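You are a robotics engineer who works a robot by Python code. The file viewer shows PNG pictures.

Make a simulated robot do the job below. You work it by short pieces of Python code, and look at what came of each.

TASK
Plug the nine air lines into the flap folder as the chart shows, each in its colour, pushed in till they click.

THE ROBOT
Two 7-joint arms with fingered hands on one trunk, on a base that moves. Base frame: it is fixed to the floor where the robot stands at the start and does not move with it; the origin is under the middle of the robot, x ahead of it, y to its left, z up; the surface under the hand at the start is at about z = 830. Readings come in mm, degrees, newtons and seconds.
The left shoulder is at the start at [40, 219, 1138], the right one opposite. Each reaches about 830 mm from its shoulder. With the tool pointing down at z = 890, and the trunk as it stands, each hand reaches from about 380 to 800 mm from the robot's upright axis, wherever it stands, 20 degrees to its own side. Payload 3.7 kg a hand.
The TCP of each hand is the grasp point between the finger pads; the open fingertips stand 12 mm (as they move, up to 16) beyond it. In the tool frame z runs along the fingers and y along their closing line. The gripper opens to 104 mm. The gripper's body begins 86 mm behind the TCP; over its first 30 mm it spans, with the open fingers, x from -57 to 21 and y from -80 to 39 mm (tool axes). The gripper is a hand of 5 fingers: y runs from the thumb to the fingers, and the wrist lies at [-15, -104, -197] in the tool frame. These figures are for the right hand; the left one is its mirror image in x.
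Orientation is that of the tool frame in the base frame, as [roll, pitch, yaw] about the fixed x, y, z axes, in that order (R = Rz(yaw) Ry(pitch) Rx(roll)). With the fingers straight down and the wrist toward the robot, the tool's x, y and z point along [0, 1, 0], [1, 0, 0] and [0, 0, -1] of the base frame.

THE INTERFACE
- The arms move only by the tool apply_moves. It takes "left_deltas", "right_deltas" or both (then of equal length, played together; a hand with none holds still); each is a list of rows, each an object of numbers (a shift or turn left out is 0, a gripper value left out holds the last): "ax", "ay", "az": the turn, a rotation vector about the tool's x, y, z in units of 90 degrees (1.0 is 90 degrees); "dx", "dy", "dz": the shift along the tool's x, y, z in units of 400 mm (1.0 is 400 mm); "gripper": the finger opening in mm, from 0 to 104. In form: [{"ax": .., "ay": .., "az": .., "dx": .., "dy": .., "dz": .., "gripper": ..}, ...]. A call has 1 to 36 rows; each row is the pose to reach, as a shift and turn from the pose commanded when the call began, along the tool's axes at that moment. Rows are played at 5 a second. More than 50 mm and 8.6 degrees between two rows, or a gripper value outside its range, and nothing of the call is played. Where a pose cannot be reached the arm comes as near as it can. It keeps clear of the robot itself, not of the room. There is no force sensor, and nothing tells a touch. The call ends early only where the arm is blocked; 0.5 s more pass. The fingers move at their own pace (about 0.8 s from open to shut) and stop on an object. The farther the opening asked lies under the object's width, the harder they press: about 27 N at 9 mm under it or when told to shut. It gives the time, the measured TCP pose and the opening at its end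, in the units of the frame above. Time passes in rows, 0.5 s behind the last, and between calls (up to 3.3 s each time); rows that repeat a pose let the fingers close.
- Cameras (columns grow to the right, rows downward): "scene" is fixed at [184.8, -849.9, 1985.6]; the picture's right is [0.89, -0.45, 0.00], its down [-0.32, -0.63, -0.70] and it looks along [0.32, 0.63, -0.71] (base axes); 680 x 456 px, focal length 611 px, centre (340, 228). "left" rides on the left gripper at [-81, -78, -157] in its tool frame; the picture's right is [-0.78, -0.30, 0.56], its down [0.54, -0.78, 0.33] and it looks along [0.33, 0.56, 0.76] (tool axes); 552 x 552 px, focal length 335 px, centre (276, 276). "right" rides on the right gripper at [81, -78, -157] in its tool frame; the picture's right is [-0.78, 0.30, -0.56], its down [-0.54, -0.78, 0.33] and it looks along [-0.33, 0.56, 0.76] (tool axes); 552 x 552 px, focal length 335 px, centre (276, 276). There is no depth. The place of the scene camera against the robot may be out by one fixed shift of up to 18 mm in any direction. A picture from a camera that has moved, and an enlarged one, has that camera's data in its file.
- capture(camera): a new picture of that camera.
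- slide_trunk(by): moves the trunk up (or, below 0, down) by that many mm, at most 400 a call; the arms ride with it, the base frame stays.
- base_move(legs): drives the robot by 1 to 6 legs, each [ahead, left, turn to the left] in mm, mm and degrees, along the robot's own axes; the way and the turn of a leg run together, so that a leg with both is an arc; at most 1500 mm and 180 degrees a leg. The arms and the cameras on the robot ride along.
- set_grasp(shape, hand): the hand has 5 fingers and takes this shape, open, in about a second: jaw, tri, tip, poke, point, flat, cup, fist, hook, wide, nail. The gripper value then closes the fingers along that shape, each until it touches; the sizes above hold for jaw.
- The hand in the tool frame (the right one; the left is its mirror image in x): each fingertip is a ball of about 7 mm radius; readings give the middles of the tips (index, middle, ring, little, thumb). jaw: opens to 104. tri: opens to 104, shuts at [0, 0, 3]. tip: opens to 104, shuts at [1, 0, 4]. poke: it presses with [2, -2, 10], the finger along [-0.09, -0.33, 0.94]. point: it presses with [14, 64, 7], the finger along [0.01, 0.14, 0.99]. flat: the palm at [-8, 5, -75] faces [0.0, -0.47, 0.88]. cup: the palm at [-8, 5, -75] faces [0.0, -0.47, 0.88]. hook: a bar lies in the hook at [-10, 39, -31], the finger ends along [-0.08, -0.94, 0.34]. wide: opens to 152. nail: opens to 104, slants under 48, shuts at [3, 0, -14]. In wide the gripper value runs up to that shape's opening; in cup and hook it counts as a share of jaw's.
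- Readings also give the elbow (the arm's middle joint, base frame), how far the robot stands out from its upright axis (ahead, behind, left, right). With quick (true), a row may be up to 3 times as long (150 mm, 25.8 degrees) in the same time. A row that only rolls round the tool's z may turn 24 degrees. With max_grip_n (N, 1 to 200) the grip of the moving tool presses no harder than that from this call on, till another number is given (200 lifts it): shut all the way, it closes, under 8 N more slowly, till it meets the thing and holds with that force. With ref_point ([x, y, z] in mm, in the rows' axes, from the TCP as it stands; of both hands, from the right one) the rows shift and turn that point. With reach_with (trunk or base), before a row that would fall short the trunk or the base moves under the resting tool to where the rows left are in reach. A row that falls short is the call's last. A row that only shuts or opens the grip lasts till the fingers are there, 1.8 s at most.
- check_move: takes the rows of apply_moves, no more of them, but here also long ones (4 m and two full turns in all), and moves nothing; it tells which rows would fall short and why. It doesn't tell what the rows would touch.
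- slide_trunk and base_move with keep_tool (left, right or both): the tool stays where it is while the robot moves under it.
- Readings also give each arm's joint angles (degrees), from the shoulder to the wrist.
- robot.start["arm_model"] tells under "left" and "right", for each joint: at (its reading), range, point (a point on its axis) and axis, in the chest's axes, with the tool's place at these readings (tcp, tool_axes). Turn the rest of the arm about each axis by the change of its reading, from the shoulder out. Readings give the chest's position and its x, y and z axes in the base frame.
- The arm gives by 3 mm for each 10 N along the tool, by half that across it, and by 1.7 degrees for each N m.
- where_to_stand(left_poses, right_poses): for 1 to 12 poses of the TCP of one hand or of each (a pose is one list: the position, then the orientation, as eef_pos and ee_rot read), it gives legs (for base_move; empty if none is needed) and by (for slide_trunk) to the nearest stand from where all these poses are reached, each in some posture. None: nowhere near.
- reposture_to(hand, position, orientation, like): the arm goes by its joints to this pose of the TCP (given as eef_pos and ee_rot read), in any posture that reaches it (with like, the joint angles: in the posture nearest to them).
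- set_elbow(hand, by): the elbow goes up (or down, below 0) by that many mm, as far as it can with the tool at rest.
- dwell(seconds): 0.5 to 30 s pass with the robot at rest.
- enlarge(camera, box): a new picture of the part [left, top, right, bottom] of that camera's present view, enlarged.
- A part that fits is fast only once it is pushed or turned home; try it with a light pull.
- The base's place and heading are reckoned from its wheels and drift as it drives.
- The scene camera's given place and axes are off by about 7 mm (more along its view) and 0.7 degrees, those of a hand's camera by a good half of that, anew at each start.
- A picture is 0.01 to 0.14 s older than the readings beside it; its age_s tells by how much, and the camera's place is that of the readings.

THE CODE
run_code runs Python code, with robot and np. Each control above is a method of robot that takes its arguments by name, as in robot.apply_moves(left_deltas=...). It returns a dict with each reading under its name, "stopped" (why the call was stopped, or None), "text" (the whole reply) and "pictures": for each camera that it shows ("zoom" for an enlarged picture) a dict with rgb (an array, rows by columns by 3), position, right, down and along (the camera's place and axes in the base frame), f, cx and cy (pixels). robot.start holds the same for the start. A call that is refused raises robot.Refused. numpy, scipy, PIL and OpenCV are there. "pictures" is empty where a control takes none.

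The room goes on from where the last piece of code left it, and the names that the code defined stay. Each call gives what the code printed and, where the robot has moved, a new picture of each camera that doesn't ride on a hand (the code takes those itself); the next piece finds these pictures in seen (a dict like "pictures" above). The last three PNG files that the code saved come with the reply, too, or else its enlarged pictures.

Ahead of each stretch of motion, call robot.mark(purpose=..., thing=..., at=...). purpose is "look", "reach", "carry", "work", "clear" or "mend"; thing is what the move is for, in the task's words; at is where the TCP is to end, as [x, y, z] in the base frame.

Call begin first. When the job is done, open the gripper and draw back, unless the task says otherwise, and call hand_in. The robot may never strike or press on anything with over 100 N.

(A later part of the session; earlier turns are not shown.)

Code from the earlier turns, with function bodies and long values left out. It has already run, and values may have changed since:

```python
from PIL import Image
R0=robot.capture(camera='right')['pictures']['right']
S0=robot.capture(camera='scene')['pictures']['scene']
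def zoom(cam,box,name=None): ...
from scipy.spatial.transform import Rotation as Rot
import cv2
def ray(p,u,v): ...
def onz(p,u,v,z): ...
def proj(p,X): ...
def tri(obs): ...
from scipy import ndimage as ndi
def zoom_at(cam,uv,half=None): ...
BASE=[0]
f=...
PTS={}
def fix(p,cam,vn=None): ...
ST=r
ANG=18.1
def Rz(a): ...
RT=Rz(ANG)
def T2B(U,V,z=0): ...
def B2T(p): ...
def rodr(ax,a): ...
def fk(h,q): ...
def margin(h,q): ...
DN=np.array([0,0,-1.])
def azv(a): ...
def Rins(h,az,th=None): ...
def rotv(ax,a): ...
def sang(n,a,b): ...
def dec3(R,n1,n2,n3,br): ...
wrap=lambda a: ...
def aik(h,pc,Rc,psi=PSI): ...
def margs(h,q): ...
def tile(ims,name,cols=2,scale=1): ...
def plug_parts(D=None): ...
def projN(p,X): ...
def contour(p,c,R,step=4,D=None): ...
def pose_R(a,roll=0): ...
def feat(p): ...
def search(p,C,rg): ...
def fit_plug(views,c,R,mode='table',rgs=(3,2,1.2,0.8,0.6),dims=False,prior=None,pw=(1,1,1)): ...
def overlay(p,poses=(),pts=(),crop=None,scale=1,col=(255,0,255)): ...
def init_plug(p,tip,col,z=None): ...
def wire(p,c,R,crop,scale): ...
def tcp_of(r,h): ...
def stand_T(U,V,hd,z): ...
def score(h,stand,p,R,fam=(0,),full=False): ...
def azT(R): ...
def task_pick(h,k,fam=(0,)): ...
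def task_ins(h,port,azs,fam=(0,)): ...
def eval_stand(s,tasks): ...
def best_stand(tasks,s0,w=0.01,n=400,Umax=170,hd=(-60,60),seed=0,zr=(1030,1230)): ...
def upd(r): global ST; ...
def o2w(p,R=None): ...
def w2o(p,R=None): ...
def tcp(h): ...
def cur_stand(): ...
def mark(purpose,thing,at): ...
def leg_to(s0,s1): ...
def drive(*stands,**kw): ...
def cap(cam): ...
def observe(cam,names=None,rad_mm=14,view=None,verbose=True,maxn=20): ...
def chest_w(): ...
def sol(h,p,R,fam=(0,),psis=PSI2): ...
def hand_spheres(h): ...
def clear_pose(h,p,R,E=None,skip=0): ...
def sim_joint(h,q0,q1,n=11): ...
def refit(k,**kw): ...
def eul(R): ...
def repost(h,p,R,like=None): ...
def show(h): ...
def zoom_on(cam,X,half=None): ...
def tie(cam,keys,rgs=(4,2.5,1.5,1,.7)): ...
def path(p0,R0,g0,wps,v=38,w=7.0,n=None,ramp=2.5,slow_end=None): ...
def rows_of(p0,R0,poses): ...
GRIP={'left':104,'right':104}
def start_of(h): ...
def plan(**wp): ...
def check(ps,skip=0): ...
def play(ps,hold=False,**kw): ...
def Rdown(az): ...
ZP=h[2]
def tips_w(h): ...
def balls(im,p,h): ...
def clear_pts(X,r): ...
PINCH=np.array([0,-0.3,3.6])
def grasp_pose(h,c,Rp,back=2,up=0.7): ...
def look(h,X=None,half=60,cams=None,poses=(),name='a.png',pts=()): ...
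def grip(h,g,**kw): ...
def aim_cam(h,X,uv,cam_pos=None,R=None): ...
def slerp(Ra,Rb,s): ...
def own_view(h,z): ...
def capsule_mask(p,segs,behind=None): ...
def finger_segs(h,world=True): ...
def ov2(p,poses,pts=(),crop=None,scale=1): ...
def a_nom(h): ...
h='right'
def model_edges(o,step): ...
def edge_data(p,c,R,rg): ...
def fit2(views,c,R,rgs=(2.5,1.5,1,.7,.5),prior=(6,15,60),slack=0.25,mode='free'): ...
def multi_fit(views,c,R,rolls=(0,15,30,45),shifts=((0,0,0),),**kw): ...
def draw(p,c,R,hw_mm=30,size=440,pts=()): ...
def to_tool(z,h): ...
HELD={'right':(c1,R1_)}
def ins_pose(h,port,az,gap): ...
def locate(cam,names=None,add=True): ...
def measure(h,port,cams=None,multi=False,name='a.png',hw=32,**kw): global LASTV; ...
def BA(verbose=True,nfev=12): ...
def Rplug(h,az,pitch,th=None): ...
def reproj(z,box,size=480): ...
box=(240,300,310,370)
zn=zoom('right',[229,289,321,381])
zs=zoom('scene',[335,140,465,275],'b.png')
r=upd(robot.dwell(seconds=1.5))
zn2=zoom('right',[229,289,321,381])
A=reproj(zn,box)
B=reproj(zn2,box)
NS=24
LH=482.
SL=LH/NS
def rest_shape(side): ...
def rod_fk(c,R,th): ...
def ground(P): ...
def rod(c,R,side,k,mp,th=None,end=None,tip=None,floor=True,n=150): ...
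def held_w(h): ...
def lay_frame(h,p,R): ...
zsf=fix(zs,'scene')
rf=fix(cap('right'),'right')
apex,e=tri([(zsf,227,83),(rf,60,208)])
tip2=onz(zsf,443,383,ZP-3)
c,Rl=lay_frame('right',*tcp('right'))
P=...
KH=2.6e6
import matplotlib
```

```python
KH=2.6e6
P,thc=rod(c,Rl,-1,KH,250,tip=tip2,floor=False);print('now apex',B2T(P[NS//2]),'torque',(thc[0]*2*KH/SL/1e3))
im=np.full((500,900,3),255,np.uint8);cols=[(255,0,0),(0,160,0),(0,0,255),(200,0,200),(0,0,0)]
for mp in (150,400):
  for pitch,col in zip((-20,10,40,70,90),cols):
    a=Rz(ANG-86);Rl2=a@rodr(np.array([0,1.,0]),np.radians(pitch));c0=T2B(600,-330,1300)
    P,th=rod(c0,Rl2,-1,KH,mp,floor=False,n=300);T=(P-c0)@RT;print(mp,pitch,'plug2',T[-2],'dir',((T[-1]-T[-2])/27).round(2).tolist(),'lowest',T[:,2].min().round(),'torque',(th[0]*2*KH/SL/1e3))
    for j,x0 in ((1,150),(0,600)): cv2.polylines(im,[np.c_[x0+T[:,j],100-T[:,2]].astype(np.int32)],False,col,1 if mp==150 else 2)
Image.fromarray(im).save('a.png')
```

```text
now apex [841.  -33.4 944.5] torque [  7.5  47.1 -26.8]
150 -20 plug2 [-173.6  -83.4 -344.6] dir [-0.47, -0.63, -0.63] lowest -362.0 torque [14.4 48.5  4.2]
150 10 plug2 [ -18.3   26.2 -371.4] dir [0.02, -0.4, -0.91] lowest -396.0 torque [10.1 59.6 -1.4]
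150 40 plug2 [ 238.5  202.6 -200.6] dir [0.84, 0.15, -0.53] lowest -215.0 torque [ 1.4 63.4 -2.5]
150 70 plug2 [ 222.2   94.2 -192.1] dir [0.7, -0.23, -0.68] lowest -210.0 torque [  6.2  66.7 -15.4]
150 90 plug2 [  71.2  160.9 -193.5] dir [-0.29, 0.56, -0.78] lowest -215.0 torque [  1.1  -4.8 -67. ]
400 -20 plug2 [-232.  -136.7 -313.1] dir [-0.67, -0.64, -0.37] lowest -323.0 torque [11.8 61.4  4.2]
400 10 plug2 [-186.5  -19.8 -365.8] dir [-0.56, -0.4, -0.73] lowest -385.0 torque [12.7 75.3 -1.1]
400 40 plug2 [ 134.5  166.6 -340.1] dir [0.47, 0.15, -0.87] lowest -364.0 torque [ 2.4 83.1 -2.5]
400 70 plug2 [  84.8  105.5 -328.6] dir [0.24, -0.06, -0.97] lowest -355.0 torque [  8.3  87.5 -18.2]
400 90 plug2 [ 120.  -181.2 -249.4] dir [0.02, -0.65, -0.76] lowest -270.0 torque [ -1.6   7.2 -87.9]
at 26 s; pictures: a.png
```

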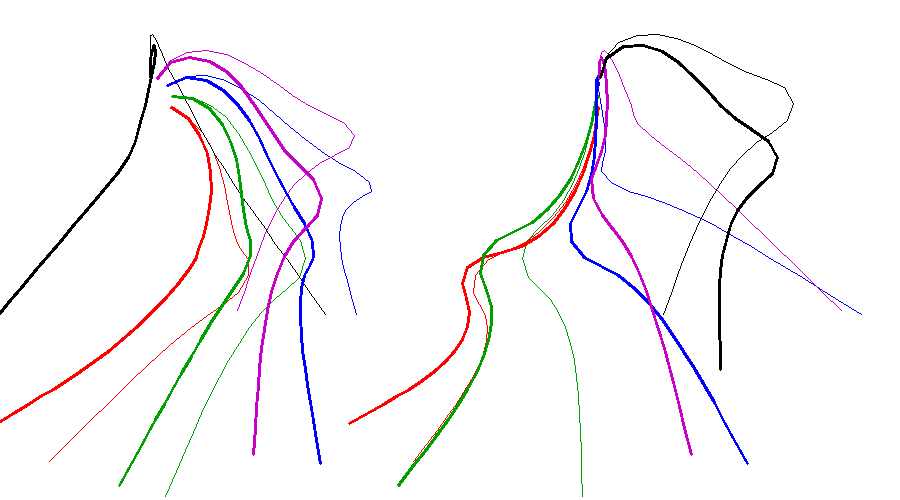

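```python
def rod(c,R,side,k,mp,th=None,end=None,tip=None,floor=True,n=300):
    th0=rest_shape(side);th=th0.copy() if th is None else th.copy();K=np.tile(np.array([.7,1,1])*k/SL,NS+1);K[:3]*=2;K[-3:]*=2
    w=np.r_[np.full(NS+1,SL),mp,0];tri_=np.tril(np.ones((NS+3,NS+1)),-1)
    for it in range(n):
        P,F=rod_fk(c,R,th);d=P[:,None,:]-P[None,:NS+1,:]
        J=np.cross(F.transpose(0,2,1)[None],d[:,:,None,:])*tri_[:,:,None,None];J=J.reshape(NS+3,-1,3).transpose(0,2,1)
        Jw=(J*np.sqrt(w/120)[:,None,None]).reshape(-1,J.shape[2])
        g=K*(th-th0).ravel()+w@J[:,2];H=np.diag(K*1.5)+Jw.T@Jw;cons=[]
        if floor:
            pen=ground(P)-P[:,2]
            for i in np.nonzero(pen>-2)[0]: g-=30*np.clip(pen[i],0,15)*J[i,2];H=H+45*np.outer(J[i,2],J[i,2])
        if tip is not None: cons.append((J[-1],P[-1]-tip,30))
        if end is not None: cons+=[(J[-2],P[-2]-end[0],60),(J[-1]-J[-2],P[-1]-P[-2]-end[1]*27,3000)]
        for Jc,e,kk in cons:
            e=e*min(1,40/(np.linalg.norm(e)+1e-9));g+=kk*Jc.T@e;H=H+1.3*kk*Jc.T@Jc
        dx=-np.linalg.solve(H,g);mx=np.abs(dx).max();dx*=min(1,.06/mx)
        th=(Rot.from_rotvec(th)*Rot.from_rotvec(dx.reshape(-1,3))).as_rotvec()
        if mx<2e-4: break
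    P,F=rod_fk(c,R,th);return P,th
for k in (2e6,2.6e6,3.2e6,4e6):
    P,thc=rod(c,Rl,-1,k,250,tip=tip2,floor=False);print(k,'now apex',B2T(P[NS//2]),'torque',(thc[0]*2*k/SL/1e3),B2T((P[-1]-P[-2])/27).round(2).tolist())
im=np.full((500,900,3),255,np.uint8)
for mp in (150,400):
  for pitch,col in zip((-20,10,40,70,90),cols):
    a=Rz(ANG-86);Rl2=a@rodr(np.array([0,1.,0]),np.radians(pitch));c0=T2B(600,-330,1300)
    P,th=rod(c0,Rl2,-1,KH,mp,floor=False,n=300);T=(P-c0)@RT;print(mp,pitch,'plug2',T[-2],'dir',((T[-1]-T[-2])/27).round(2).tolist(),'lowest',T[:,2].min().round(),'torque',(th[0]*2*KH/SL/1e3))
    for j,x0 in ((1,150),(0,600)): cv2.polylines(im,[np.c_[x0+T[:,j],100-T[:,2]].astype(np.int32)],False,col,1 if mp==150 else 2)
Image.fromarray(im).save('a.png')
```

```text
2000000.0 now apex [801.3 -15.3 902.3] torque [  6.9  48.3 -16.8] [-0.0, -1.0, -0.06]
2600000.0 now apex [840.9 -33.3 944.4] torque [  7.4  47.1 -26.8] [-0.12, -0.94, -0.32]
3200000.0 now apex [869.9 -64.5 984.4] torque [  7.   42.  -36.1] [-0.2, -0.83, -0.51]
4000000.0 now apex [ 887.9 -116.3 1030.7] torque [  5.5  31.  -46.1] [-0.25, -0.66, -0.71]
150 -20 plug2 [  46.5   70.3 -417.2] dir [0.25, -0.16, -0.96] lowest -443.0 torque [ 6.2 42.9  1.3]
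150 10 plug2 [  39.4   88.1 -376.1] dir [0.2, -0.21, -0.96] lowest -402.0 torque [ 8.4 56.9 -1.6]
150 40 plug2 [  34.6   94.6 -327.8] dir [0.14, -0.24, -0.96] lowest -354.0 torque [10.1 66.  -6.8]
150 70 plug2 [  39.8   84.6 -275.2] dir [0.03, -0.27, -0.96] lowest -301.0 torque [ 10.6  66.2 -21.6]
150 90 plug2 [  80.6    5.6 -242. ] dir [-0.25, -0.02, -0.97] lowest -268.0 torque [  0.    0.  -67.7]
400 -20 plug2 [  54.    50.2 -440.3] dir [0.16, -0.24, -0.96] lowest -466.0 torque [ 3.4 51.8 -2.2]
400 10 plug2 [  39.5   71.7 -409.8] dir [0.09, -0.23, -0.97] lowest -436.0 torque [ 5.8 69.4 -3.6]
400 40 plug2 [  16.8  108.1 -379.7] dir [0.08, -0.06, -1.0] lowest -407.0 torque [ 8.4 83.2 -5.8]
400 70 plug2 [  28.2  100.7 -338.6] dir [0.05, -0.08, -1.0] lowest -365.0 torque [ 10.   86.9 -20.8]
400 90 plug2 [  91.6    6.4 -309.7] dir [-0.09, -0.01, -1.0] lowest -337.0 torque [  0.    0.  -88.3]
at 26 s; pictures: a.png
```

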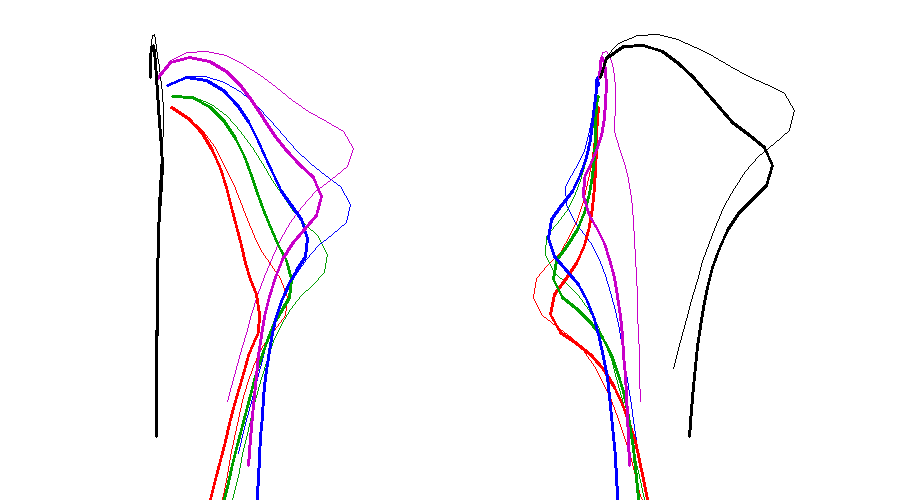

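```python
p0,R0_=tcp('right');Rr=ins_pose('right','3A',90,0)[1]
lw=[(T2B(620,-90,1040),Rins('left',-90+ANG),50)]
ps=plan(right=[(T2B(700,-225,1080),slerp(R0_,Rr,.5),0),(T2B(665,-250,1220),Rr,0),(T2B(560,-255,1290),Rr,0)],left=lw,v=30)
r=check(ps)
```

```text
right 17 rows; min clearance {'table': 91, 'board': 38, 'chart': 120, 'wall': 320}
left 17 rows; min clearance {'table': 207, 'board': 154, 'chart': 244, 'wall': 400}
every row is in reach
left fingertips at the last pose, as now bent (base frame): [[653.0, 112.0, 1041.0], [649.0, 124.0, 1030.0], [646.0, 138.0, 1022.0], [641.0, 158.0, 1020.0], [581.0, 93.0, 1038.0]]
right fingertips at the last pose, as now bent (base frame): [[620.0, -62.0, 1289.0], [626.0, -119.0, 1318.0], [628.0, -134.0, 1309.0], [631.0, -145.0, 1302.0], [599.0, -71.0, 1288.0]]
at 26 s; pictures: scene
```

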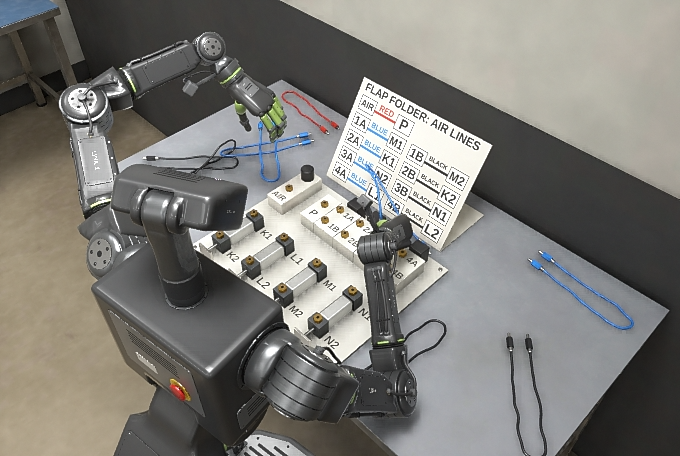

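```python
mark('mend','blue air line, free plug out of the gap',T2B(560,-255,1290))
upd(robot.set_grasp(shape='tip',hand='left'));GRIP['left']=104
ps=plan(right=[(T2B(700,-225,1080),slerp(R0_,Rr,.5),0),(T2B(665,-250,1220),Rr,0),(T2B(560,-255,1290),Rr,0)],left=[(T2B(600,-30,1040),Rins('left',-90+ANG),50)],v=30)
r=play(ps)
tile([cap('right')['rgb'],cap('left')['rgb']],'a.png')
```

```text
right t 30.6 tcp [ 561.9 -256.2 1289.8] gap 7.6 q [  88.   30.  -26.  115.   73. -100.   96.] elbow [ 500.4 -574.8 1146.2] chest z 1138.0
   err [ 1.9 -1.2 -0.2] [-0.   0.2 -0. ]
left t 30.6 tcp [ 601.4  -30.9 1040.1] gap 50.8 q [-41. 126.  33. 110. 141. -19.  21.] elbow [ 244.2  233.1 1275.4] chest z 1138.0
   err [ 1.4 -0.9  0.1] [0.2 0.1 0.3]
at 31 s; pictures: scene, a.png
```

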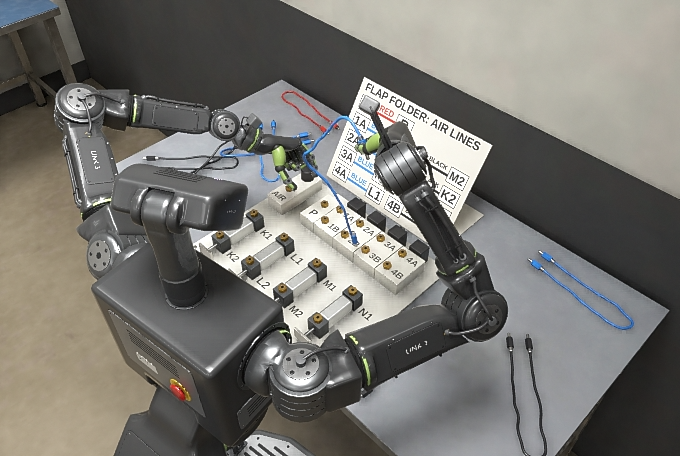

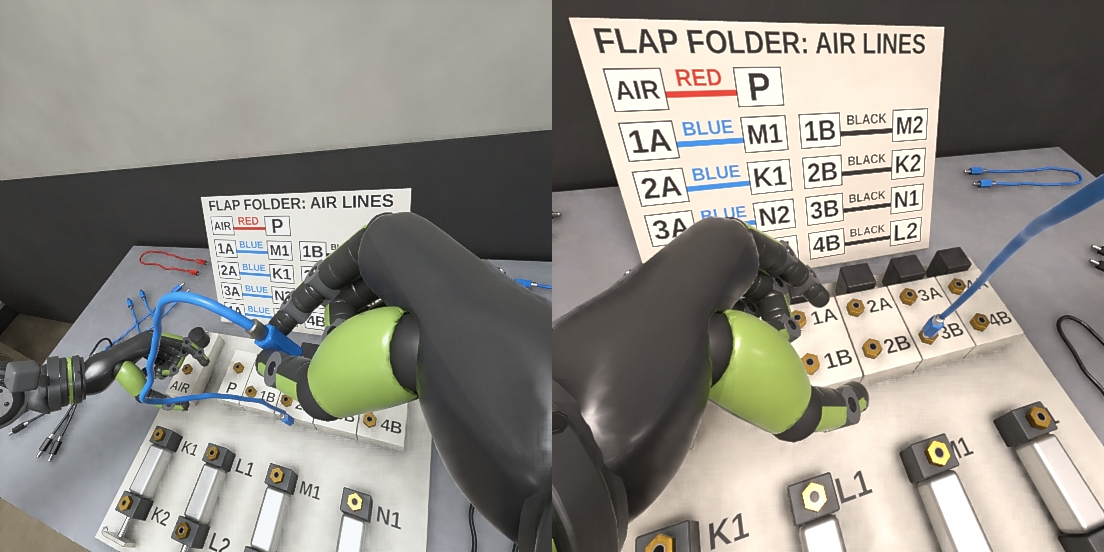

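```python
zo=own_view('right',zoom('right',[229,289,321,381]));zs1=fix(zoom_at('scene',(362,150)),'scene');zs2=fix(zoom_at('scene',(355,235)),'scene');zl=fix(zoom_at('left',(382,325)),'left');zr=fix(zoom_at('right',(288,420)),'right')
tile([zo['rgb'],zs1['rgb']],'a.png');tile([zl['rgb'],zs2['rgb']],'b.png');print(ST['right_fingertips'],ST['left_fingertips'])
```

```text
[[1.2, 10.5, 4.4], [-8.5, -1.1, -58.4], [-24.9, -3.6, -66.5], [-36.7, -5.1, -70.9], [-0.2, -12.3, 3.5]] [[0.4, 32.3, 4.3], [9.1, -3.5, -46.9], [24.2, -6.9, -54.9], [35.1, -8.0, -62.1], [0.7, -33.8, 2.7]]
at 36 s; pictures: a.png, b.png
```

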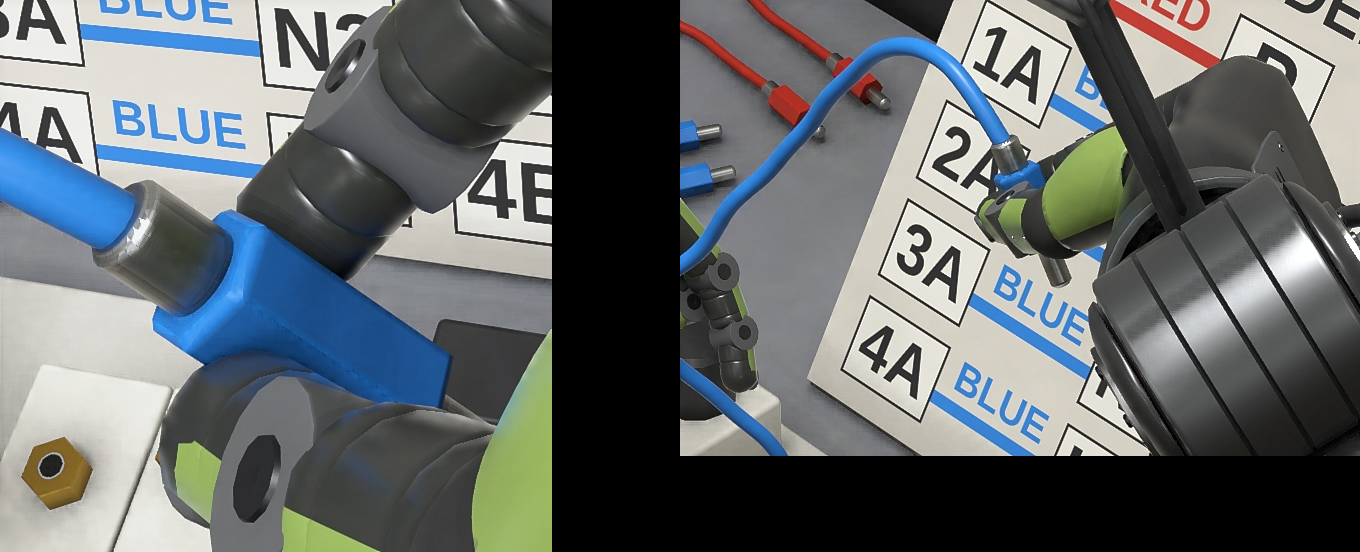

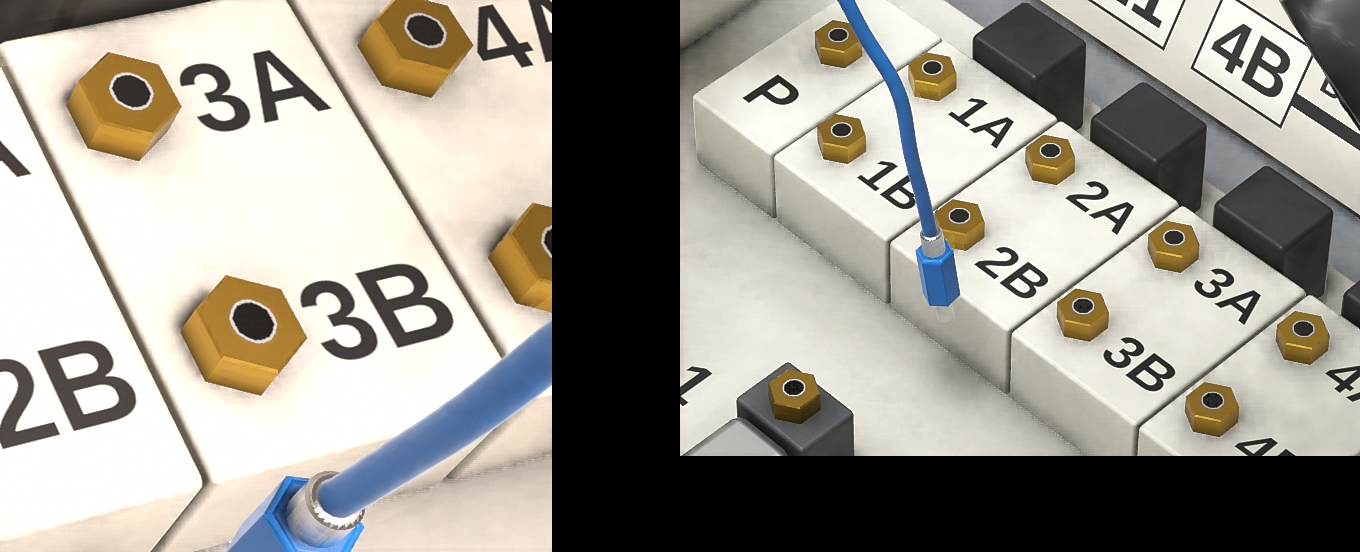

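```python
def blue_blob(z):
    im=np.asarray(z['rgb']).astype(float);m=(im[...,2]-im[...,0]>60);m=ndi.binary_opening(m,iterations=6);return np.array(ndi.center_of_mass(m))[::-1].round(1)
for i in range(4):
    rr=robot.enlarge(camera='scene',box=[298,197,412,273]);print(rr['taken'],blue_blob(rr['pictures']['zoom']))
h='right';zo['mask']=capsule_mask(zo,finger_segs(h,False),HELD[h][0]);zt=to_tool(zs1,h);zt['slack']=1.5
f=multi_fit([zo,zt],HELD[h][0],rodr(np.array([0,1.,0]),np.radians(-28))@HELD[h][1],rolls=(0,20,40),shifts=((0,0,0),(-2,0,0)));print(f[0],f[1][:,0],np.degrees(np.arctan2(-f[1][0,0],f[1][2,0])),f[2]);HELD[h]=f[:2]
tile([draw(zo,f[0],f[1]),draw(zt,f[0]+f[3][1],f[1])],'a.png');tile([cap('right')['rgb'],cap('left')['rgb']],'b.png')
```

```text
Traceback (most recent call last):
  File "code42", line 5, in <module>
    rr=robot.enlarge(camera='scene',box=[298,197,412,273]);print(rr['taken'],blue_blob(rr['pictures']['zoom']))
                                                                 ~~^^^^^^^^^
KeyError: 'taken'
at 36 s; pictures: 217_zoom.png
```

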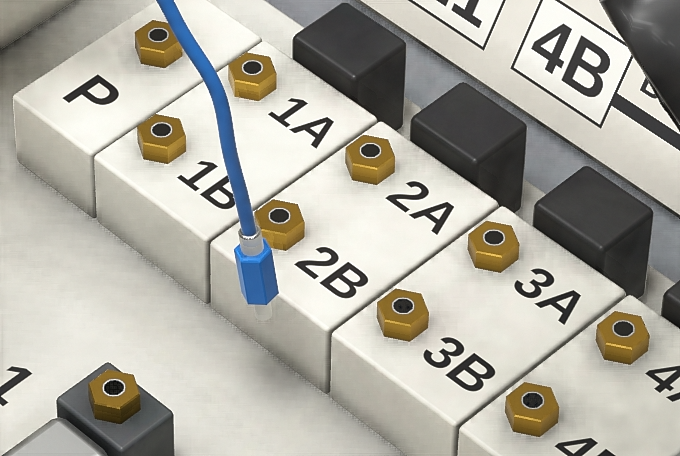

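```python
h='right';zo['mask']=capsule_mask(zo,finger_segs(h,False),HELD[h][0]);zt=to_tool(zs1,h);zt['slack']=1.5
f=multi_fit([zo,zt],HELD[h][0],rodr(np.array([0,1.,0]),np.radians(-28))@HELD[h][1],rolls=(0,20,40),shifts=((0,0,0),(-2,0,0)));print(f[0],f[1][:,0],np.degrees(np.arctan2(-f[1][0,0],f[1][2,0])),f[2]);HELD[h]=f[:2]
tile([draw(zo,f[0],f[1]),draw(zt,f[0]+f[3][1],f[1])],'a.png');rf=cap('right');lf=cap('left');tile([rf['rgb'],lf['rgb']],'b.png')
zs2=fix(zoom('scene',[298,197,412,273]),'scene');print(blue_blob(zs2))
```

```text
[-4.9 -0.4  5.2] [-1.  -0.   0.1] 85.6153846669667 [61.34522714128651, 50.805705362556374]
[227.6 163.6]
at 36 s; pictures: a.png, b.png
```

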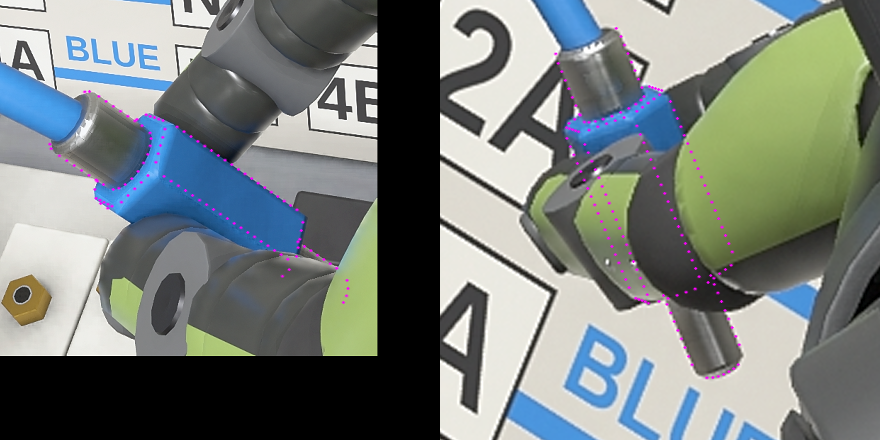

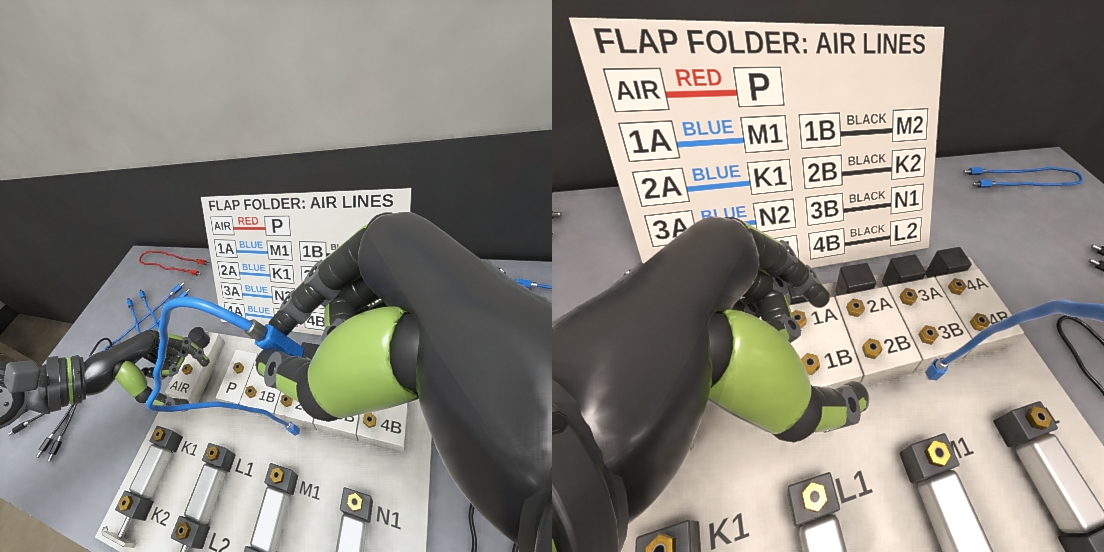

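```python
def view_on(cam,X,vn=None,mm=32):
    full=cap(cam);pf=fix(full,cam,vn);zc=(X-pf['position'])@pf['along'];half=max(46,int(mm*335/zc)) if cam!='scene' else None
    z=zoom_at(cam,proj(pf,X),half);z['base']=BASE[0];z=fix(z,cam,vn);z['slack']=.15 if (vn is not None or cam=='scene') else 1.2;return z
vl=locate('left');vr=locate('right')
X,e=tri([(zs2,255,275),(fix(lf,'left',vl),384,371),(fix(rf,'right',vr),294,429)]);print(B2T(X),e)
V3=[view_on('left',X,vl),view_on('scene',X),view_on('right',X,vr)]
tile([V3[0]['rgb'],V3[2]['rgb']],'b.png')
f=multi_fit(V3,X,pose_R(DN+T2B(.1,-.15,0)),shifts=((0,0,0),(2,0,0),(-2,0,0)),rgs=(4,2.5,1.5,1,.7,.5));c2,R2=f[:2];print(B2T(c2),B2T(R2[:,0]).round(2).tolist(),f[2])
tile([draw(z,c2+o,R2,size=400) for z,o in zip(V3,f[3])],'a.png',3)
```

```text
left sees ['2A', '3A', '4A', '1B', '2B', '3B', '4B', 'M1', 'N1'] corr [-1.15, -1.4, -0.95, 0.08, 0.03, 0.03] maxres px 0.04
right sees ['1B', '2B', '4B', 'P', 'K1', 'K2', 'L1', 'L2', 'M1', 'N1', 'AIR'] corr [-1.72, 0.8, 1.17, 0.08, -0.01, -0.03] maxres px 0.04
[ 600.1 -155.4  914.5] [0.8, 0.2, 1.0]
[ 600.2 -154.9  917.2] [0.07, -0.1, -0.99] [85.12300291411884, 96.32869872410033, 89.55261049840126]
at 36 s; pictures: b.png, a.png
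```

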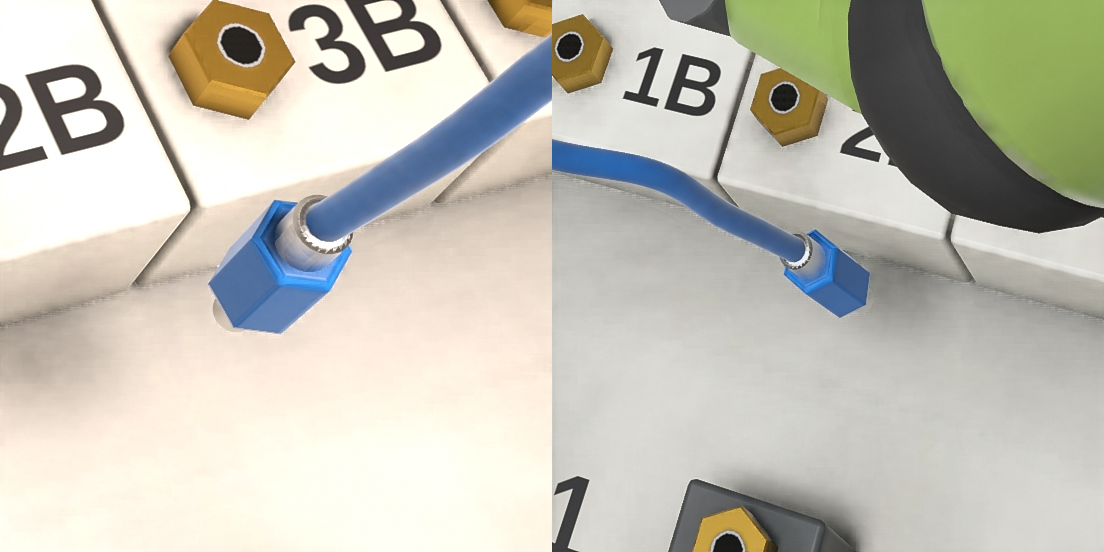

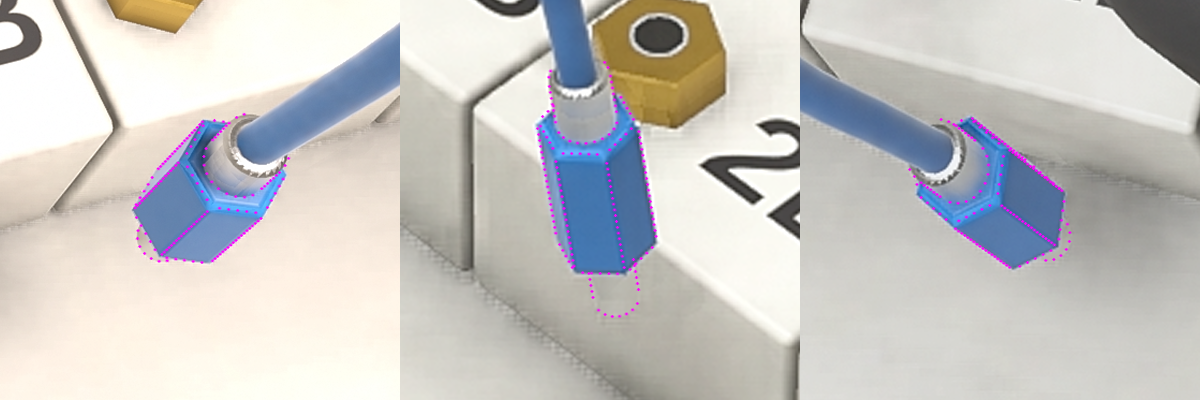

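```python
def resample(P,n):
    P=np.array(P,float);s=np.r_[0,np.cumsum(np.linalg.norm(np.diff(P,axis=0),axis=1))];t=np.linspace(0,s[-1],n);return np.c_[[np.interp(t,s,P[:,k]) for k in range(P.shape[1])]].T
def trace(pa,A,pb,B,n=25):
    A=resample(A,n);B=resample(B,150);D=np.zeros((n,150));X=np.zeros((n,150,3));oa=pa['position'];ob=pb['position'];db=np.array([ray(pb,*b)[1] for b in B])
    for i,a in enumerate(A):
        da=ray(pa,*a)[1];nn=np.cross(da,db);D[i]=np.abs(nn@(ob-oa))/np.linalg.norm(nn,axis=1);t=np.sum(np.cross(ob-oa,db)*nn,1)/np.sum(nn*nn,1);X[i]=oa+t[:,None]*da
    C=D[0]**2+np.arange(150)**2*.5;bk=[]
    for i in range(1,n):
        st=np.linalg.norm(X[i][:,None]-X[i-1][None],axis=2);M=C[None,:]+.05*st**2+1e6*(np.arange(150)[None]>np.arange(150)[:,None]);bk.append(M.argmin(1));C=M.min(1)+D[i]**2
    j=int((C+np.arange(150)[::-1]**2*.5).argmin());js=[j]
    for b in bk[::-1]: j=b[j];js.append(j)
    return X[np.arange(n),js[::-1]]
H3=trace(fix(S0,'scene'),[(358,135),(352,120),(340,117),(328,128),(316,143),(305,155),(308,165),(318,175),(330,188),(342,205),(348,220),(353,235)],fix(rf,'right',vr),[(258,327),(230,312),(200,300),(175,298),(163,310),(161,340),(157,370),(151,398),(158,407),(190,408),(220,404),(250,409),(270,417),(290,425)])
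print((H3@RT).round()[::2]);H3d=resample(H3,100)
def hose_clear(h,p,R,H,skip=2):
    S=np.vstack([hand_spheres(h)[skip:],[[(1 if h=='right' else -1)*50,-88,-160,12]]]);X=S[:,:3]@R.T+p;d=np.linalg.norm(X[:,None]-H[None],axis=2).min(1)-S[:,3]-3.5;return int(d.min()),int(d.argmin())+skip
def air_pose(h,c,a,az,th,back=2,pinch=None):
    t=azv(az+ANG);t=t-a*(a@t);t/=np.linalg.norm(t);th=np.radians(th);z=a*np.cos(th)+t*np.sin(th);x=-a*np.sin(th)+t*np.cos(th)
    if h=='left': x=-x
    R=np.c_[x,np.cross(z,x),z];return c-a*back-R@(PINCH if pinch is None else pinch),R
def flat_az(R2): return sorted(round(wrap(np.degrees(np.arctan2(*(B2T(R2@[0,np.cos(a),np.sin(a)])[[1,0]])))+90)) for a in np.radians(30+60*np.arange(6)))
print('yaws for flats',flat_az(R2));stn=stand_T(*cur_stand())
for az in (-150,-135,-120,-105,-90,-75,-60,-45):
    for th in (32,40):
        p,R=air_pose('left',c2,R2[:,0],az,th);print(az,th,int(score('left',stn,p,R)),hose_clear('left',p,R,H3d),clear_pose('left',p,R,skip=2))
```

```text
[[ 561. -239. 1302.]
 [ 556. -230. 1331.]
 [ 561. -191. 1317.]
 [ 561. -160. 1278.]
 [ 552. -143. 1246.]
 [ 539. -128. 1218.]
 [ 529. -128. 1191.]
 [ 544. -138. 1159.]
 [ 559. -152. 1128.]
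 [ 566. -171. 1103.]
 [ 569. -192. 1078.]
 [ 584. -195. 1029.]
 [ 608. -187.  959.]]
yaws for flats [-174, -113, -54, 6, 67, 126]
-150 32 44 (7, 3) {'table': 102, 'board': 49, 'chart': 175, 'wall': 372}
-150 40 39 (12, 3) {'table': 93, 'board': 40, 'chart': 166, 'wall': 352}
-135 32 55 (16, 2) {'table': 100, 'board': 47, 'chart': 179, 'wall': 392}
-135 40 46 (19, 2) {'table': 91, 'board': 38, 'chart': 172, 'wall': 387}
-120 32 44 (23, 2) {'table': 99, 'board': 46, 'chart': 186, 'wall': 406}
-120 40 49 (26, 2) {'table': 89, 'board': 36, 'chart': 180, 'wall': 403}
-105 32 34 (30, 2) {'table': 97, 'board': 44, 'chart': 198, 'wall': 421}
-105 40 38 (33, 2) {'table': 87, 'board': 34, 'chart': 192, 'wall': 419}
-90 32 26 (37, 2) {'table': 95, 'board': 46, 'chart': 207, 'wall': 422}
-90 40 28 (39, 2) {'table': 86, 'board': 37, 'chart': 205, 'wall': 422}
-75 32 20 (34, 19) {'table': 94, 'board': 49, 'chart': 209, 'wall': 426}
-75 40 20 (45, 2) {'table': 85, 'board': 40, 'chart': 209, 'wall': 427}
-60 32 17 (29, 19) {'table': 94, 'board': 46, 'chart': 213, 'wall': 433}
-60 40 15 (44, 19) {'table': 84, 'board': 38, 'chart': 213, 'wall': 435}
-45 32 17 (23, 19) {'table': 94, 'board': 41, 'chart': 218, 'wall': 442}
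-45 40 14 (38, 19) {'table': 84, 'board': 31, 'chart': 218, 'wall': 446}
at 36 s; pictures: none, as the robot has not moved
```

```python
pg,Rg=air_pose('left',c2,R2[:,0],-113,35,back=3)
ps=plan(left=[(pg-azv(-113+ANG)*45+[0,0,15],Rg,40),(pg,Rg,40,18)])
r=check(ps);print(min(hose_clear('left',p,R,H3d) for p,R,_ in ps['left']))
def in_hand(h,c,Rp,cams=('scene',),rolls=(0,),name='a.png',**kw):
    """pose of a plug near hand h in that hand's tool frame"""
    p,R=tcp(h);ct,Rt=R.T@(c-p),R.T@Rp;zo=own_view(h,zoom_at(h,proj(own_view(h,R0),ct),56));zo['slack']=.15;zo['mask']=capsule_mask(zo,finger_segs(h,False),ct);vs=[zo]
    for cam in cams:
        z=to_tool(view_on(cam,c),h);z['slack']=1.3;z['mask']=capsule_mask(z,finger_segs(h,False),ct);vs.append(z)
    f=multi_fit(vs,ct,Rt,rolls=rolls,**{**dict(shifts=((0,0,0),(0,2,0),(0,-2,0),(0,0,2),(0,0,-2))),**kw});ct,Rt=f[:2];a=Rt[:,0];n=np.cross(a,[0,1,0]);n/=np.linalg.norm(n);d=ct-PINCH
    print('in hand',ct,'theta',round(np.degrees(np.arctan2(-a[0]*(1 if h=='right' else -1),a[2])),1),'ay',round(np.degrees(a[1]),1),'| pinch is back',round(d@a,1),'off-axis',round(d@n,1),'side',round(d[1],1),'score',np.round(f[2]),'off',f[3].round(1).tolist())
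    tile([draw(z,ct+o,Rt) for z,o in zip(vs,f[3])],name,len(vs));return ct,Rt
if 'every row' in r['text']:
    mark('reach','free plug of the blue air line',pg);r=play(ps);ct,Rt=in_hand('left',c2,R2)
```

```text
left 9 rows; min clearance {'table': 89, 'board': 39, 'chart': 182, 'wall': 396}
left hand would fall short: row 5, 6, 7, 8, 9 (row 5: joint 1, 5 at its end (1 is at the shoulder); short by 23.0 mm and 6.0 degrees; another posture of the arm reaches the last pose; with reach_with the robot looks for a place from which the rows are in reach)
left fingertips at the last pose, as now bent (base frame): [[647.0, 36.0, 923.0], [612.0, 78.0, 954.0], [610.0, 96.0, 950.0], [611.0, 109.0, 948.0], [583.0, 42.0, 918.0]]
(27, 2)
at 36 s; pictures: scene
```

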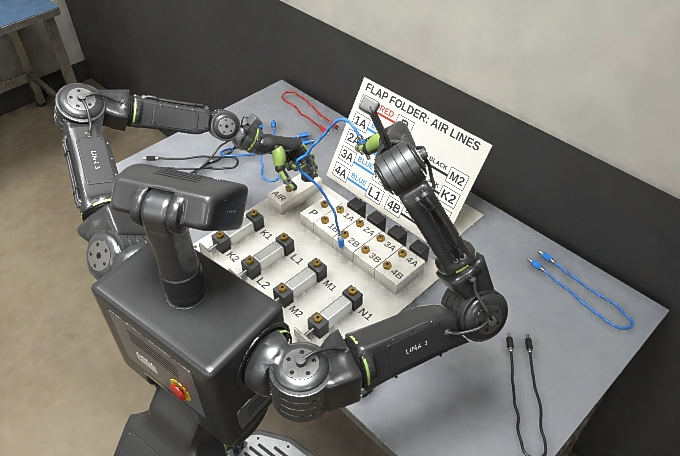

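```python
pre=pg-azv(-113+ANG)*60+[0,0,30]
Q,E=sol('left',pre,Rg)
for q,e in zip(Q[0],E): print(q,margs('left',q).round(),B2T(e))
sim_joint('left',ST['left_joint angles'],Q[0,5])
```

```text
[ 103.3   47.7 -119.    94.3  149.6  -26.5  -14.5] 14.0 [ 330.1  215.9 1181.8]
[  93.3   50.3 -104.4   94.3  132.4  -31.3   -2.3] 32.0 [ 323.7  224.1 1146.8]
[ 82.3  51.1 -88.7  94.3 119.4 -37.5   5.6] 45.0 [ 318.8  226.1 1110.6]
[ 71.3  50.  -73.1  94.3 109.2 -44.4  10.3] 50.0 [ 315.4  221.9 1074.5]
[ 61.6  47.1 -58.7  94.3 101.  -51.7  13. ] 50.0 [ 313.7  211.7 1039.5]
[ 53.7  42.8 -46.   94.3  93.8 -59.3  14.2] 50.0 [ 313.8  195.8 1006.6]
[ 47.7  37.4 -35.1  94.3  87.2 -66.9  14.3] 48.0 [315.5 174.6 976.9]
[ 43.4  31.3 -25.5  94.3  81.  -74.4  13.4] 41.0 [318.9 148.8 951.2]
[ 40.5  24.8 -17.1  94.3  74.8 -81.8  11.8] 33.0 [323.9 119.2 930.4]
[ 38.8  17.9  -9.4  94.3  68.5 -89.1   9.4] 26.0 [330.3  86.7 915.1]
[ 38.1  10.9  -2.1  94.3  61.8 -95.9   6.2] 19.0 [337.9  52.2 905.8]
[  38.2    3.8    5.    94.3   54.7 -102.4    2.2] 13.0 [346.5  16.9 902.6]
[  39.3   -3.1   12.1   94.3   46.9 -108.3   -2.8] 7.0 [355.8 -18.3 905.8]
0.0 [ 598.9  -33.1 1041. ] {'table': 208, 'board': 155, 'chart': 262, 'wall': 421}
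0.1 [ 595.1   42.5 1053.2] {'table': 220, 'board': 168, 'chart': 276, 'wall': 428}
0.2 [ 582.4  102.4 1053.5] {'table': 220, 'board': 167, 'chart': 289, 'wall': 443}
0.3 [ 568.3  142.4 1041.1] {'table': 207, 'board': 154, 'chart': 298, 'wall': 459}
0.4 [ 559.3  160.4 1019.1] {'table': 185, 'board': 135, 'chart': 297, 'wall': 468}
0.5 [559.2 155.8 992.8] {'table': 157, 'board': 108, 'chart': 283, 'wall': 468}
0.6 [568.2 130.3 968.4] {'table': 130, 'board': 81, 'chart': 259, 'wall': 457}
0.7 [583.6  87.1 951. ] {'table': 112, 'board': 66, 'chart': 234, 'wall': 439}
0.8 [600.9  31.  943.1] {'table': 105, 'board': 52, 'chart': 211, 'wall': 420}
0.9 [615.5 -32.5 944.6] {'table': 110, 'board': 57, 'chart': 192, 'wall': 405}
1.0 [624.4 -97.2 953. ] {'table': 116, 'board': 67, 'chart': 184, 'wall': 390}
at 36 s; pictures: none, as the robot has not moved
```

```python
mark('reach','free plug of the blue air line',pg)
r=upd(robot.set_elbow(hand='left',by=-200));show('left')
ps=plan(left=[(pg-azv(-113+ANG)*45+[0,0,15],Rg,40),(pg,Rg,40,18)])
r=check(ps)
if 'every row' in r['text']:
    r=play(ps);ct,Rt=in_hand('left',c2,R2)
```

```text
left t 37.0 tcp [ 601.3  -30.3 1040.4] gap 50.8 q [-65. 116.  67. 110. 110. -33.  44.] elbow [ 244.9  265.1 1194.8] chest z 1136.6
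left 9 rows; min clearance {'table': 89, 'board': 39, 'chart': 182, 'wall': 396}
left hand would fall short: row 5, 6, 7, 8, 9 (row 5: joint 1, 5 at its end (1 is at the shoulder); short by 23.0 mm and 6.0 degrees; another posture of the arm reaches the last pose; with reach_with the robot looks for a place from which the rows are in reach)
left fingertips at the last pose, as now bent (base frame): [[648.0, 36.0, 923.0], [612.0, 78.0, 954.0], [611.0, 96.0, 949.0], [611.0, 109.0, 948.0], [583.0, 42.0, 917.0]]
at 37 s; pictures: scene
```

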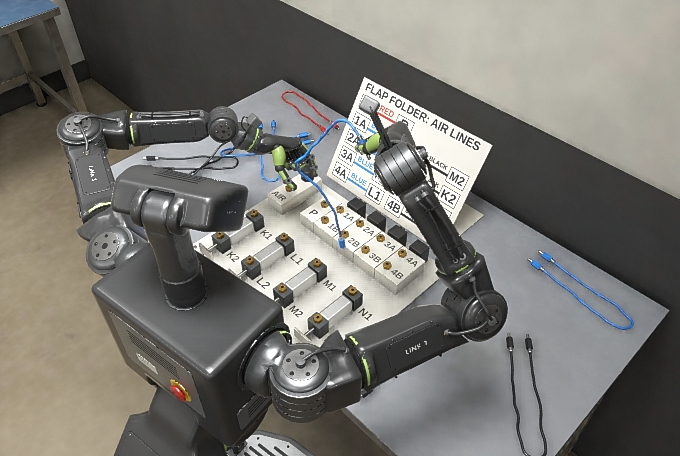

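```python
sim_joint('left',ST['left_joint angles'],Q[0,4])
```

```text
0.0 [ 599.1  -32.2 1042. ] {'table': 209, 'board': 156, 'chart': 263, 'wall': 420}
0.1 [ 597.6   49.3 1044.4] {'table': 211, 'board': 159, 'chart': 269, 'wall': 425}
0.2 [ 585.1  117.  1041. ] {'table': 208, 'board': 155, 'chart': 281, 'wall': 440}
0.3 [ 569.4  163.7 1027.4] {'table': 194, 'board': 144, 'chart': 293, 'wall': 458}
0.4 [ 558.8  184.9 1004.7] {'table': 172, 'board': 128, 'chart': 296, 'wall': 470}
0.5 [558.8 179.4 978.2] {'table': 144, 'board': 102, 'chart': 282, 'wall': 469}
0.6 [570.1 149.1 955. ] {'table': 118, 'board': 71, 'chart': 253, 'wall': 456}
0.7 [588.4  98.7 941.1] {'table': 101, 'board': 57, 'chart': 225, 'wall': 435}
0.8 [607.1  35.  938. ] {'table': 99, 'board': 45, 'chart': 205, 'wall': 414}
0.9 [620.  -33.2 943.3] {'table': 108, 'board': 55, 'chart': 188, 'wall': 400}
1.0 [624.7 -96.5 951.6] {'table': 118, 'board': 65, 'chart': 183, 'wall': 389}
at 37 s; pictures: none, as the robot has not moved
```

```python
pre=pg-azv(-113+ANG)*60+[0,0,45];Q,E=sol('left',pre,Rg)
mark('reach','free plug of the blue air line',pg)
r=repost('left',pre,Rg,Q[0,4])
ps=plan(left=[(pg-azv(-113+ANG)*28+[0,0,10],Rg,40,25),(pg,Rg,40,18)])
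r=check(ps)
if 'every row' in r['text']:
    r=play(ps);ct,Rt=in_hand('left',c2,R2)
```

```text
left t 42.2 tcp [624.3 -98.3 967.8] gap 50.8 q [-67. 135.  51.  96. 164. -25. -23.] elbow [ 331.2  208.6 1212.9] chest z 1135.1
left 6 rows; min clearance {'table': 89, 'board': 39, 'chart': 185, 'wall': 391}
every row is in reach
left fingertips at the last pose, as now bent (base frame): [[648.0, 37.0, 923.0], [612.0, 79.0, 954.0], [611.0, 97.0, 950.0], [611.0, 110.0, 948.0], [583.0, 43.0, 918.0]]
left t 44.2 tcp [ 600.  -152.2  923.5] gap 38.6 q [-67. 140.  48. 104. 165. -13. -22.] elbow [ 348.7  190.6 1195. ] chest z 1111.9
   err [-0.9  0.4  0.5] [ 0.  -0.  -0.1]
in hand [ 3.1 -0.   2.2] theta 36.8 ay -0.5 | pinch is back 0.7 off-axis -3.3 side 0.3 score [48. 16.] off [[0.0, -0.0, -0.0], [-0.1, 0.6, 0.1]]
at 45 s; pictures: scene, a.png
```

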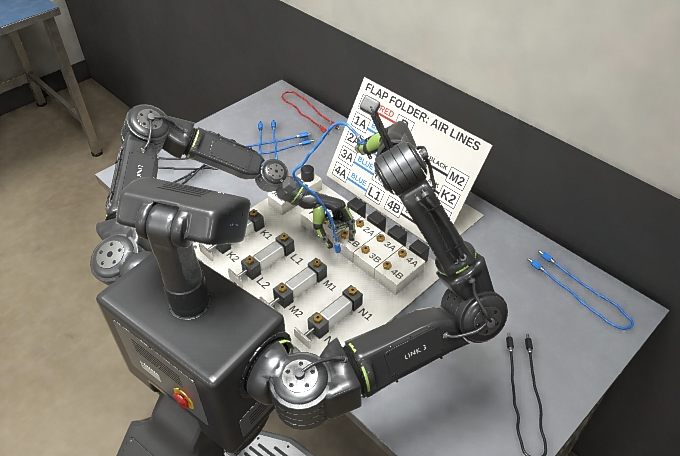

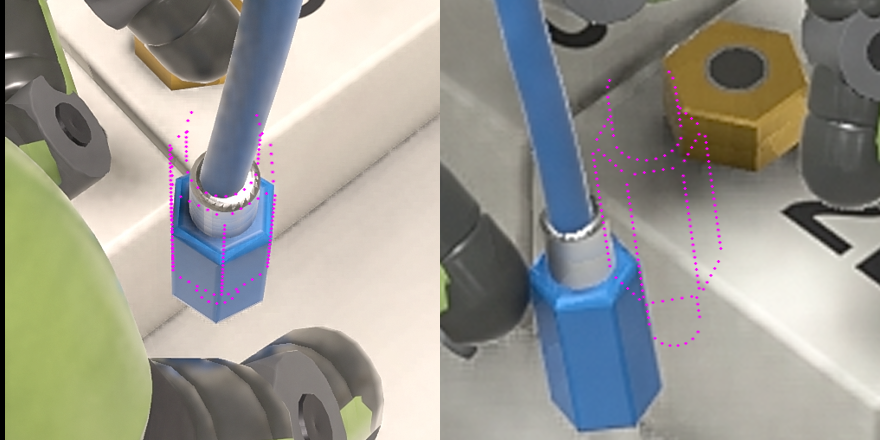

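```python
show('right');print(ST['trunk travel left (down, up)'])
def alt_sh(q):
    q=np.array(q,float).copy();q[...,0]=wrap(q[...,0]+180);q[...,1]=180-q[...,1];q[...,2]=wrap(q[...,2]+180);return q
print(np.linalg.norm(fk('left',alt_sh(ST['left_joint angles']))[0]-fk('left',ST['left_joint angles'])[0]),alt_sh(ST['left_joint angles']))
PS3=np.radians(np.arange(-180,-60,4.))
for az in (-130,-113,-90,-70,-50,-30):
    for th in (35,42):
        p,R=air_pose('left',PTS['3A']+[0,0,13],DN,az,th);Q,E=sol('left',p,R,(0,1),PS3);Qa=np.where((Q[...,1]<90)[...,None],alt_sh(Q),Q);m=margs('left',Qa);print(az,th,[(int(m[f].max()),Qa[f,m[f].argmax()].round()) for f in (0,1)])
```

```text
right t 44.2 tcp [ 562.1 -257.2 1289.9] gap 6.6 q [  94.   30.  -28.  110.   75. -100.   96.] elbow [ 495.7 -576.3 1149.9] chest z 1111.9
[-375.0, 96.0]
0.15650159914871078 [ 112.6   40.2 -131.5  103.7  165.   -12.8  -21.6]
-130 35 [(-19, array([-85., 165.,  63.,  50., 162., -53., -30.])), (-19, array([-85., 165.,  63.,  50., -18.,  53., 150.]))]
-130 42 [(-21, array([-87., 168.,  59.,  42., 173., -59., -34.])), (-21, array([-87., 168.,  59.,  42.,  -7.,  59., 146.]))]
-113 35 [(-12, array([-77., 160.,  53.,  70., 163., -28., -15.])), (-12, array([-77., 160.,  53.,  70., -17.,  28., 165.]))]
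-113 42 [(-13, array([-79., 159.,  53.,  67., 176., -32., -24.])), (-13, array([-79., 159.,  53.,  67.,  -4.,  32., 156.]))]
-90 35 [(-8, array([-75., 155.,  56.,  88.,  78., -17.,  83.])), (-8, array([ -75.,  155.,   56.,   88., -102.,   17.,  -97.]))]
-90 42 [(-8, array([-74., 155.,  51.,  88.,  84.,  -6.,  82.])), (-8, array([-74., 155.,  51.,  88., -96.,   6., -98.]))]
-70 35 [(-10, array([-76., 156.,  60.,  97.,  46., -39., 128.])), (-10, array([ -76.,  156.,   60.,   97., -134.,   39.,  -52.]))]
-70 42 [(-8, array([-75., 155.,  55.,  99.,  33., -32., 145.])), (-8, array([ -75.,  155.,   55.,   99., -147.,   32.,  -35.]))]
-50 35 [(-14, array([-79., 161.,  66.,  99.,  43., -62., 146.])), (-14, array([ -79.,  161.,   66.,   99., -137.,   62.,  -34.]))]
-50 42 [(-13, array([-78., 160.,  60., 103.,  35., -58., 158.])), (-13, array([ -78.,  160.,   60.,  103., -145.,   58.,  -22.]))]
-30 35 [(-21, array([-86., 169.,  74.,  94.,  44., -85., 155.])), (-21, array([ -86.,  169.,   74.,   94., -136.,   85.,  -25.]))]
-30 42 [(-20, array([-84., 168.,  69.,  98.,  39., -82., 165.])), (-20, array([ -84.,  168.,   69.,   98., -141.,   82.,  -15.]))]
at 45 s; pictures: none, as the robot has not moved
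```

```python
c,Rp=held_w('right');ct,Rt=in_hand('right',c,Rp,rolls=(0,20,40));print(ST['right_fingertips']);tile([cap('right')['rgb'],cap('left')['rgb']],'b.png')
```

```text
in hand [-3.5 -2.5  2.2] theta 93.4 ay -1.2 | pinch is back 3.6 off-axis 1.2 side -2.2 score [66. 40.] off [[-0.0, 0.0, -0.0], [0.9, -0.5, 0.6]]
[[1.2, 10.5, 4.4], [-8.5, -1.1, -58.4], [-24.9, -3.6, -66.5], [-36.6, -6.1, -71.2], [-1.3, -13.1, 3.3]]
at 53 s; pictures: a.png, b.png
```

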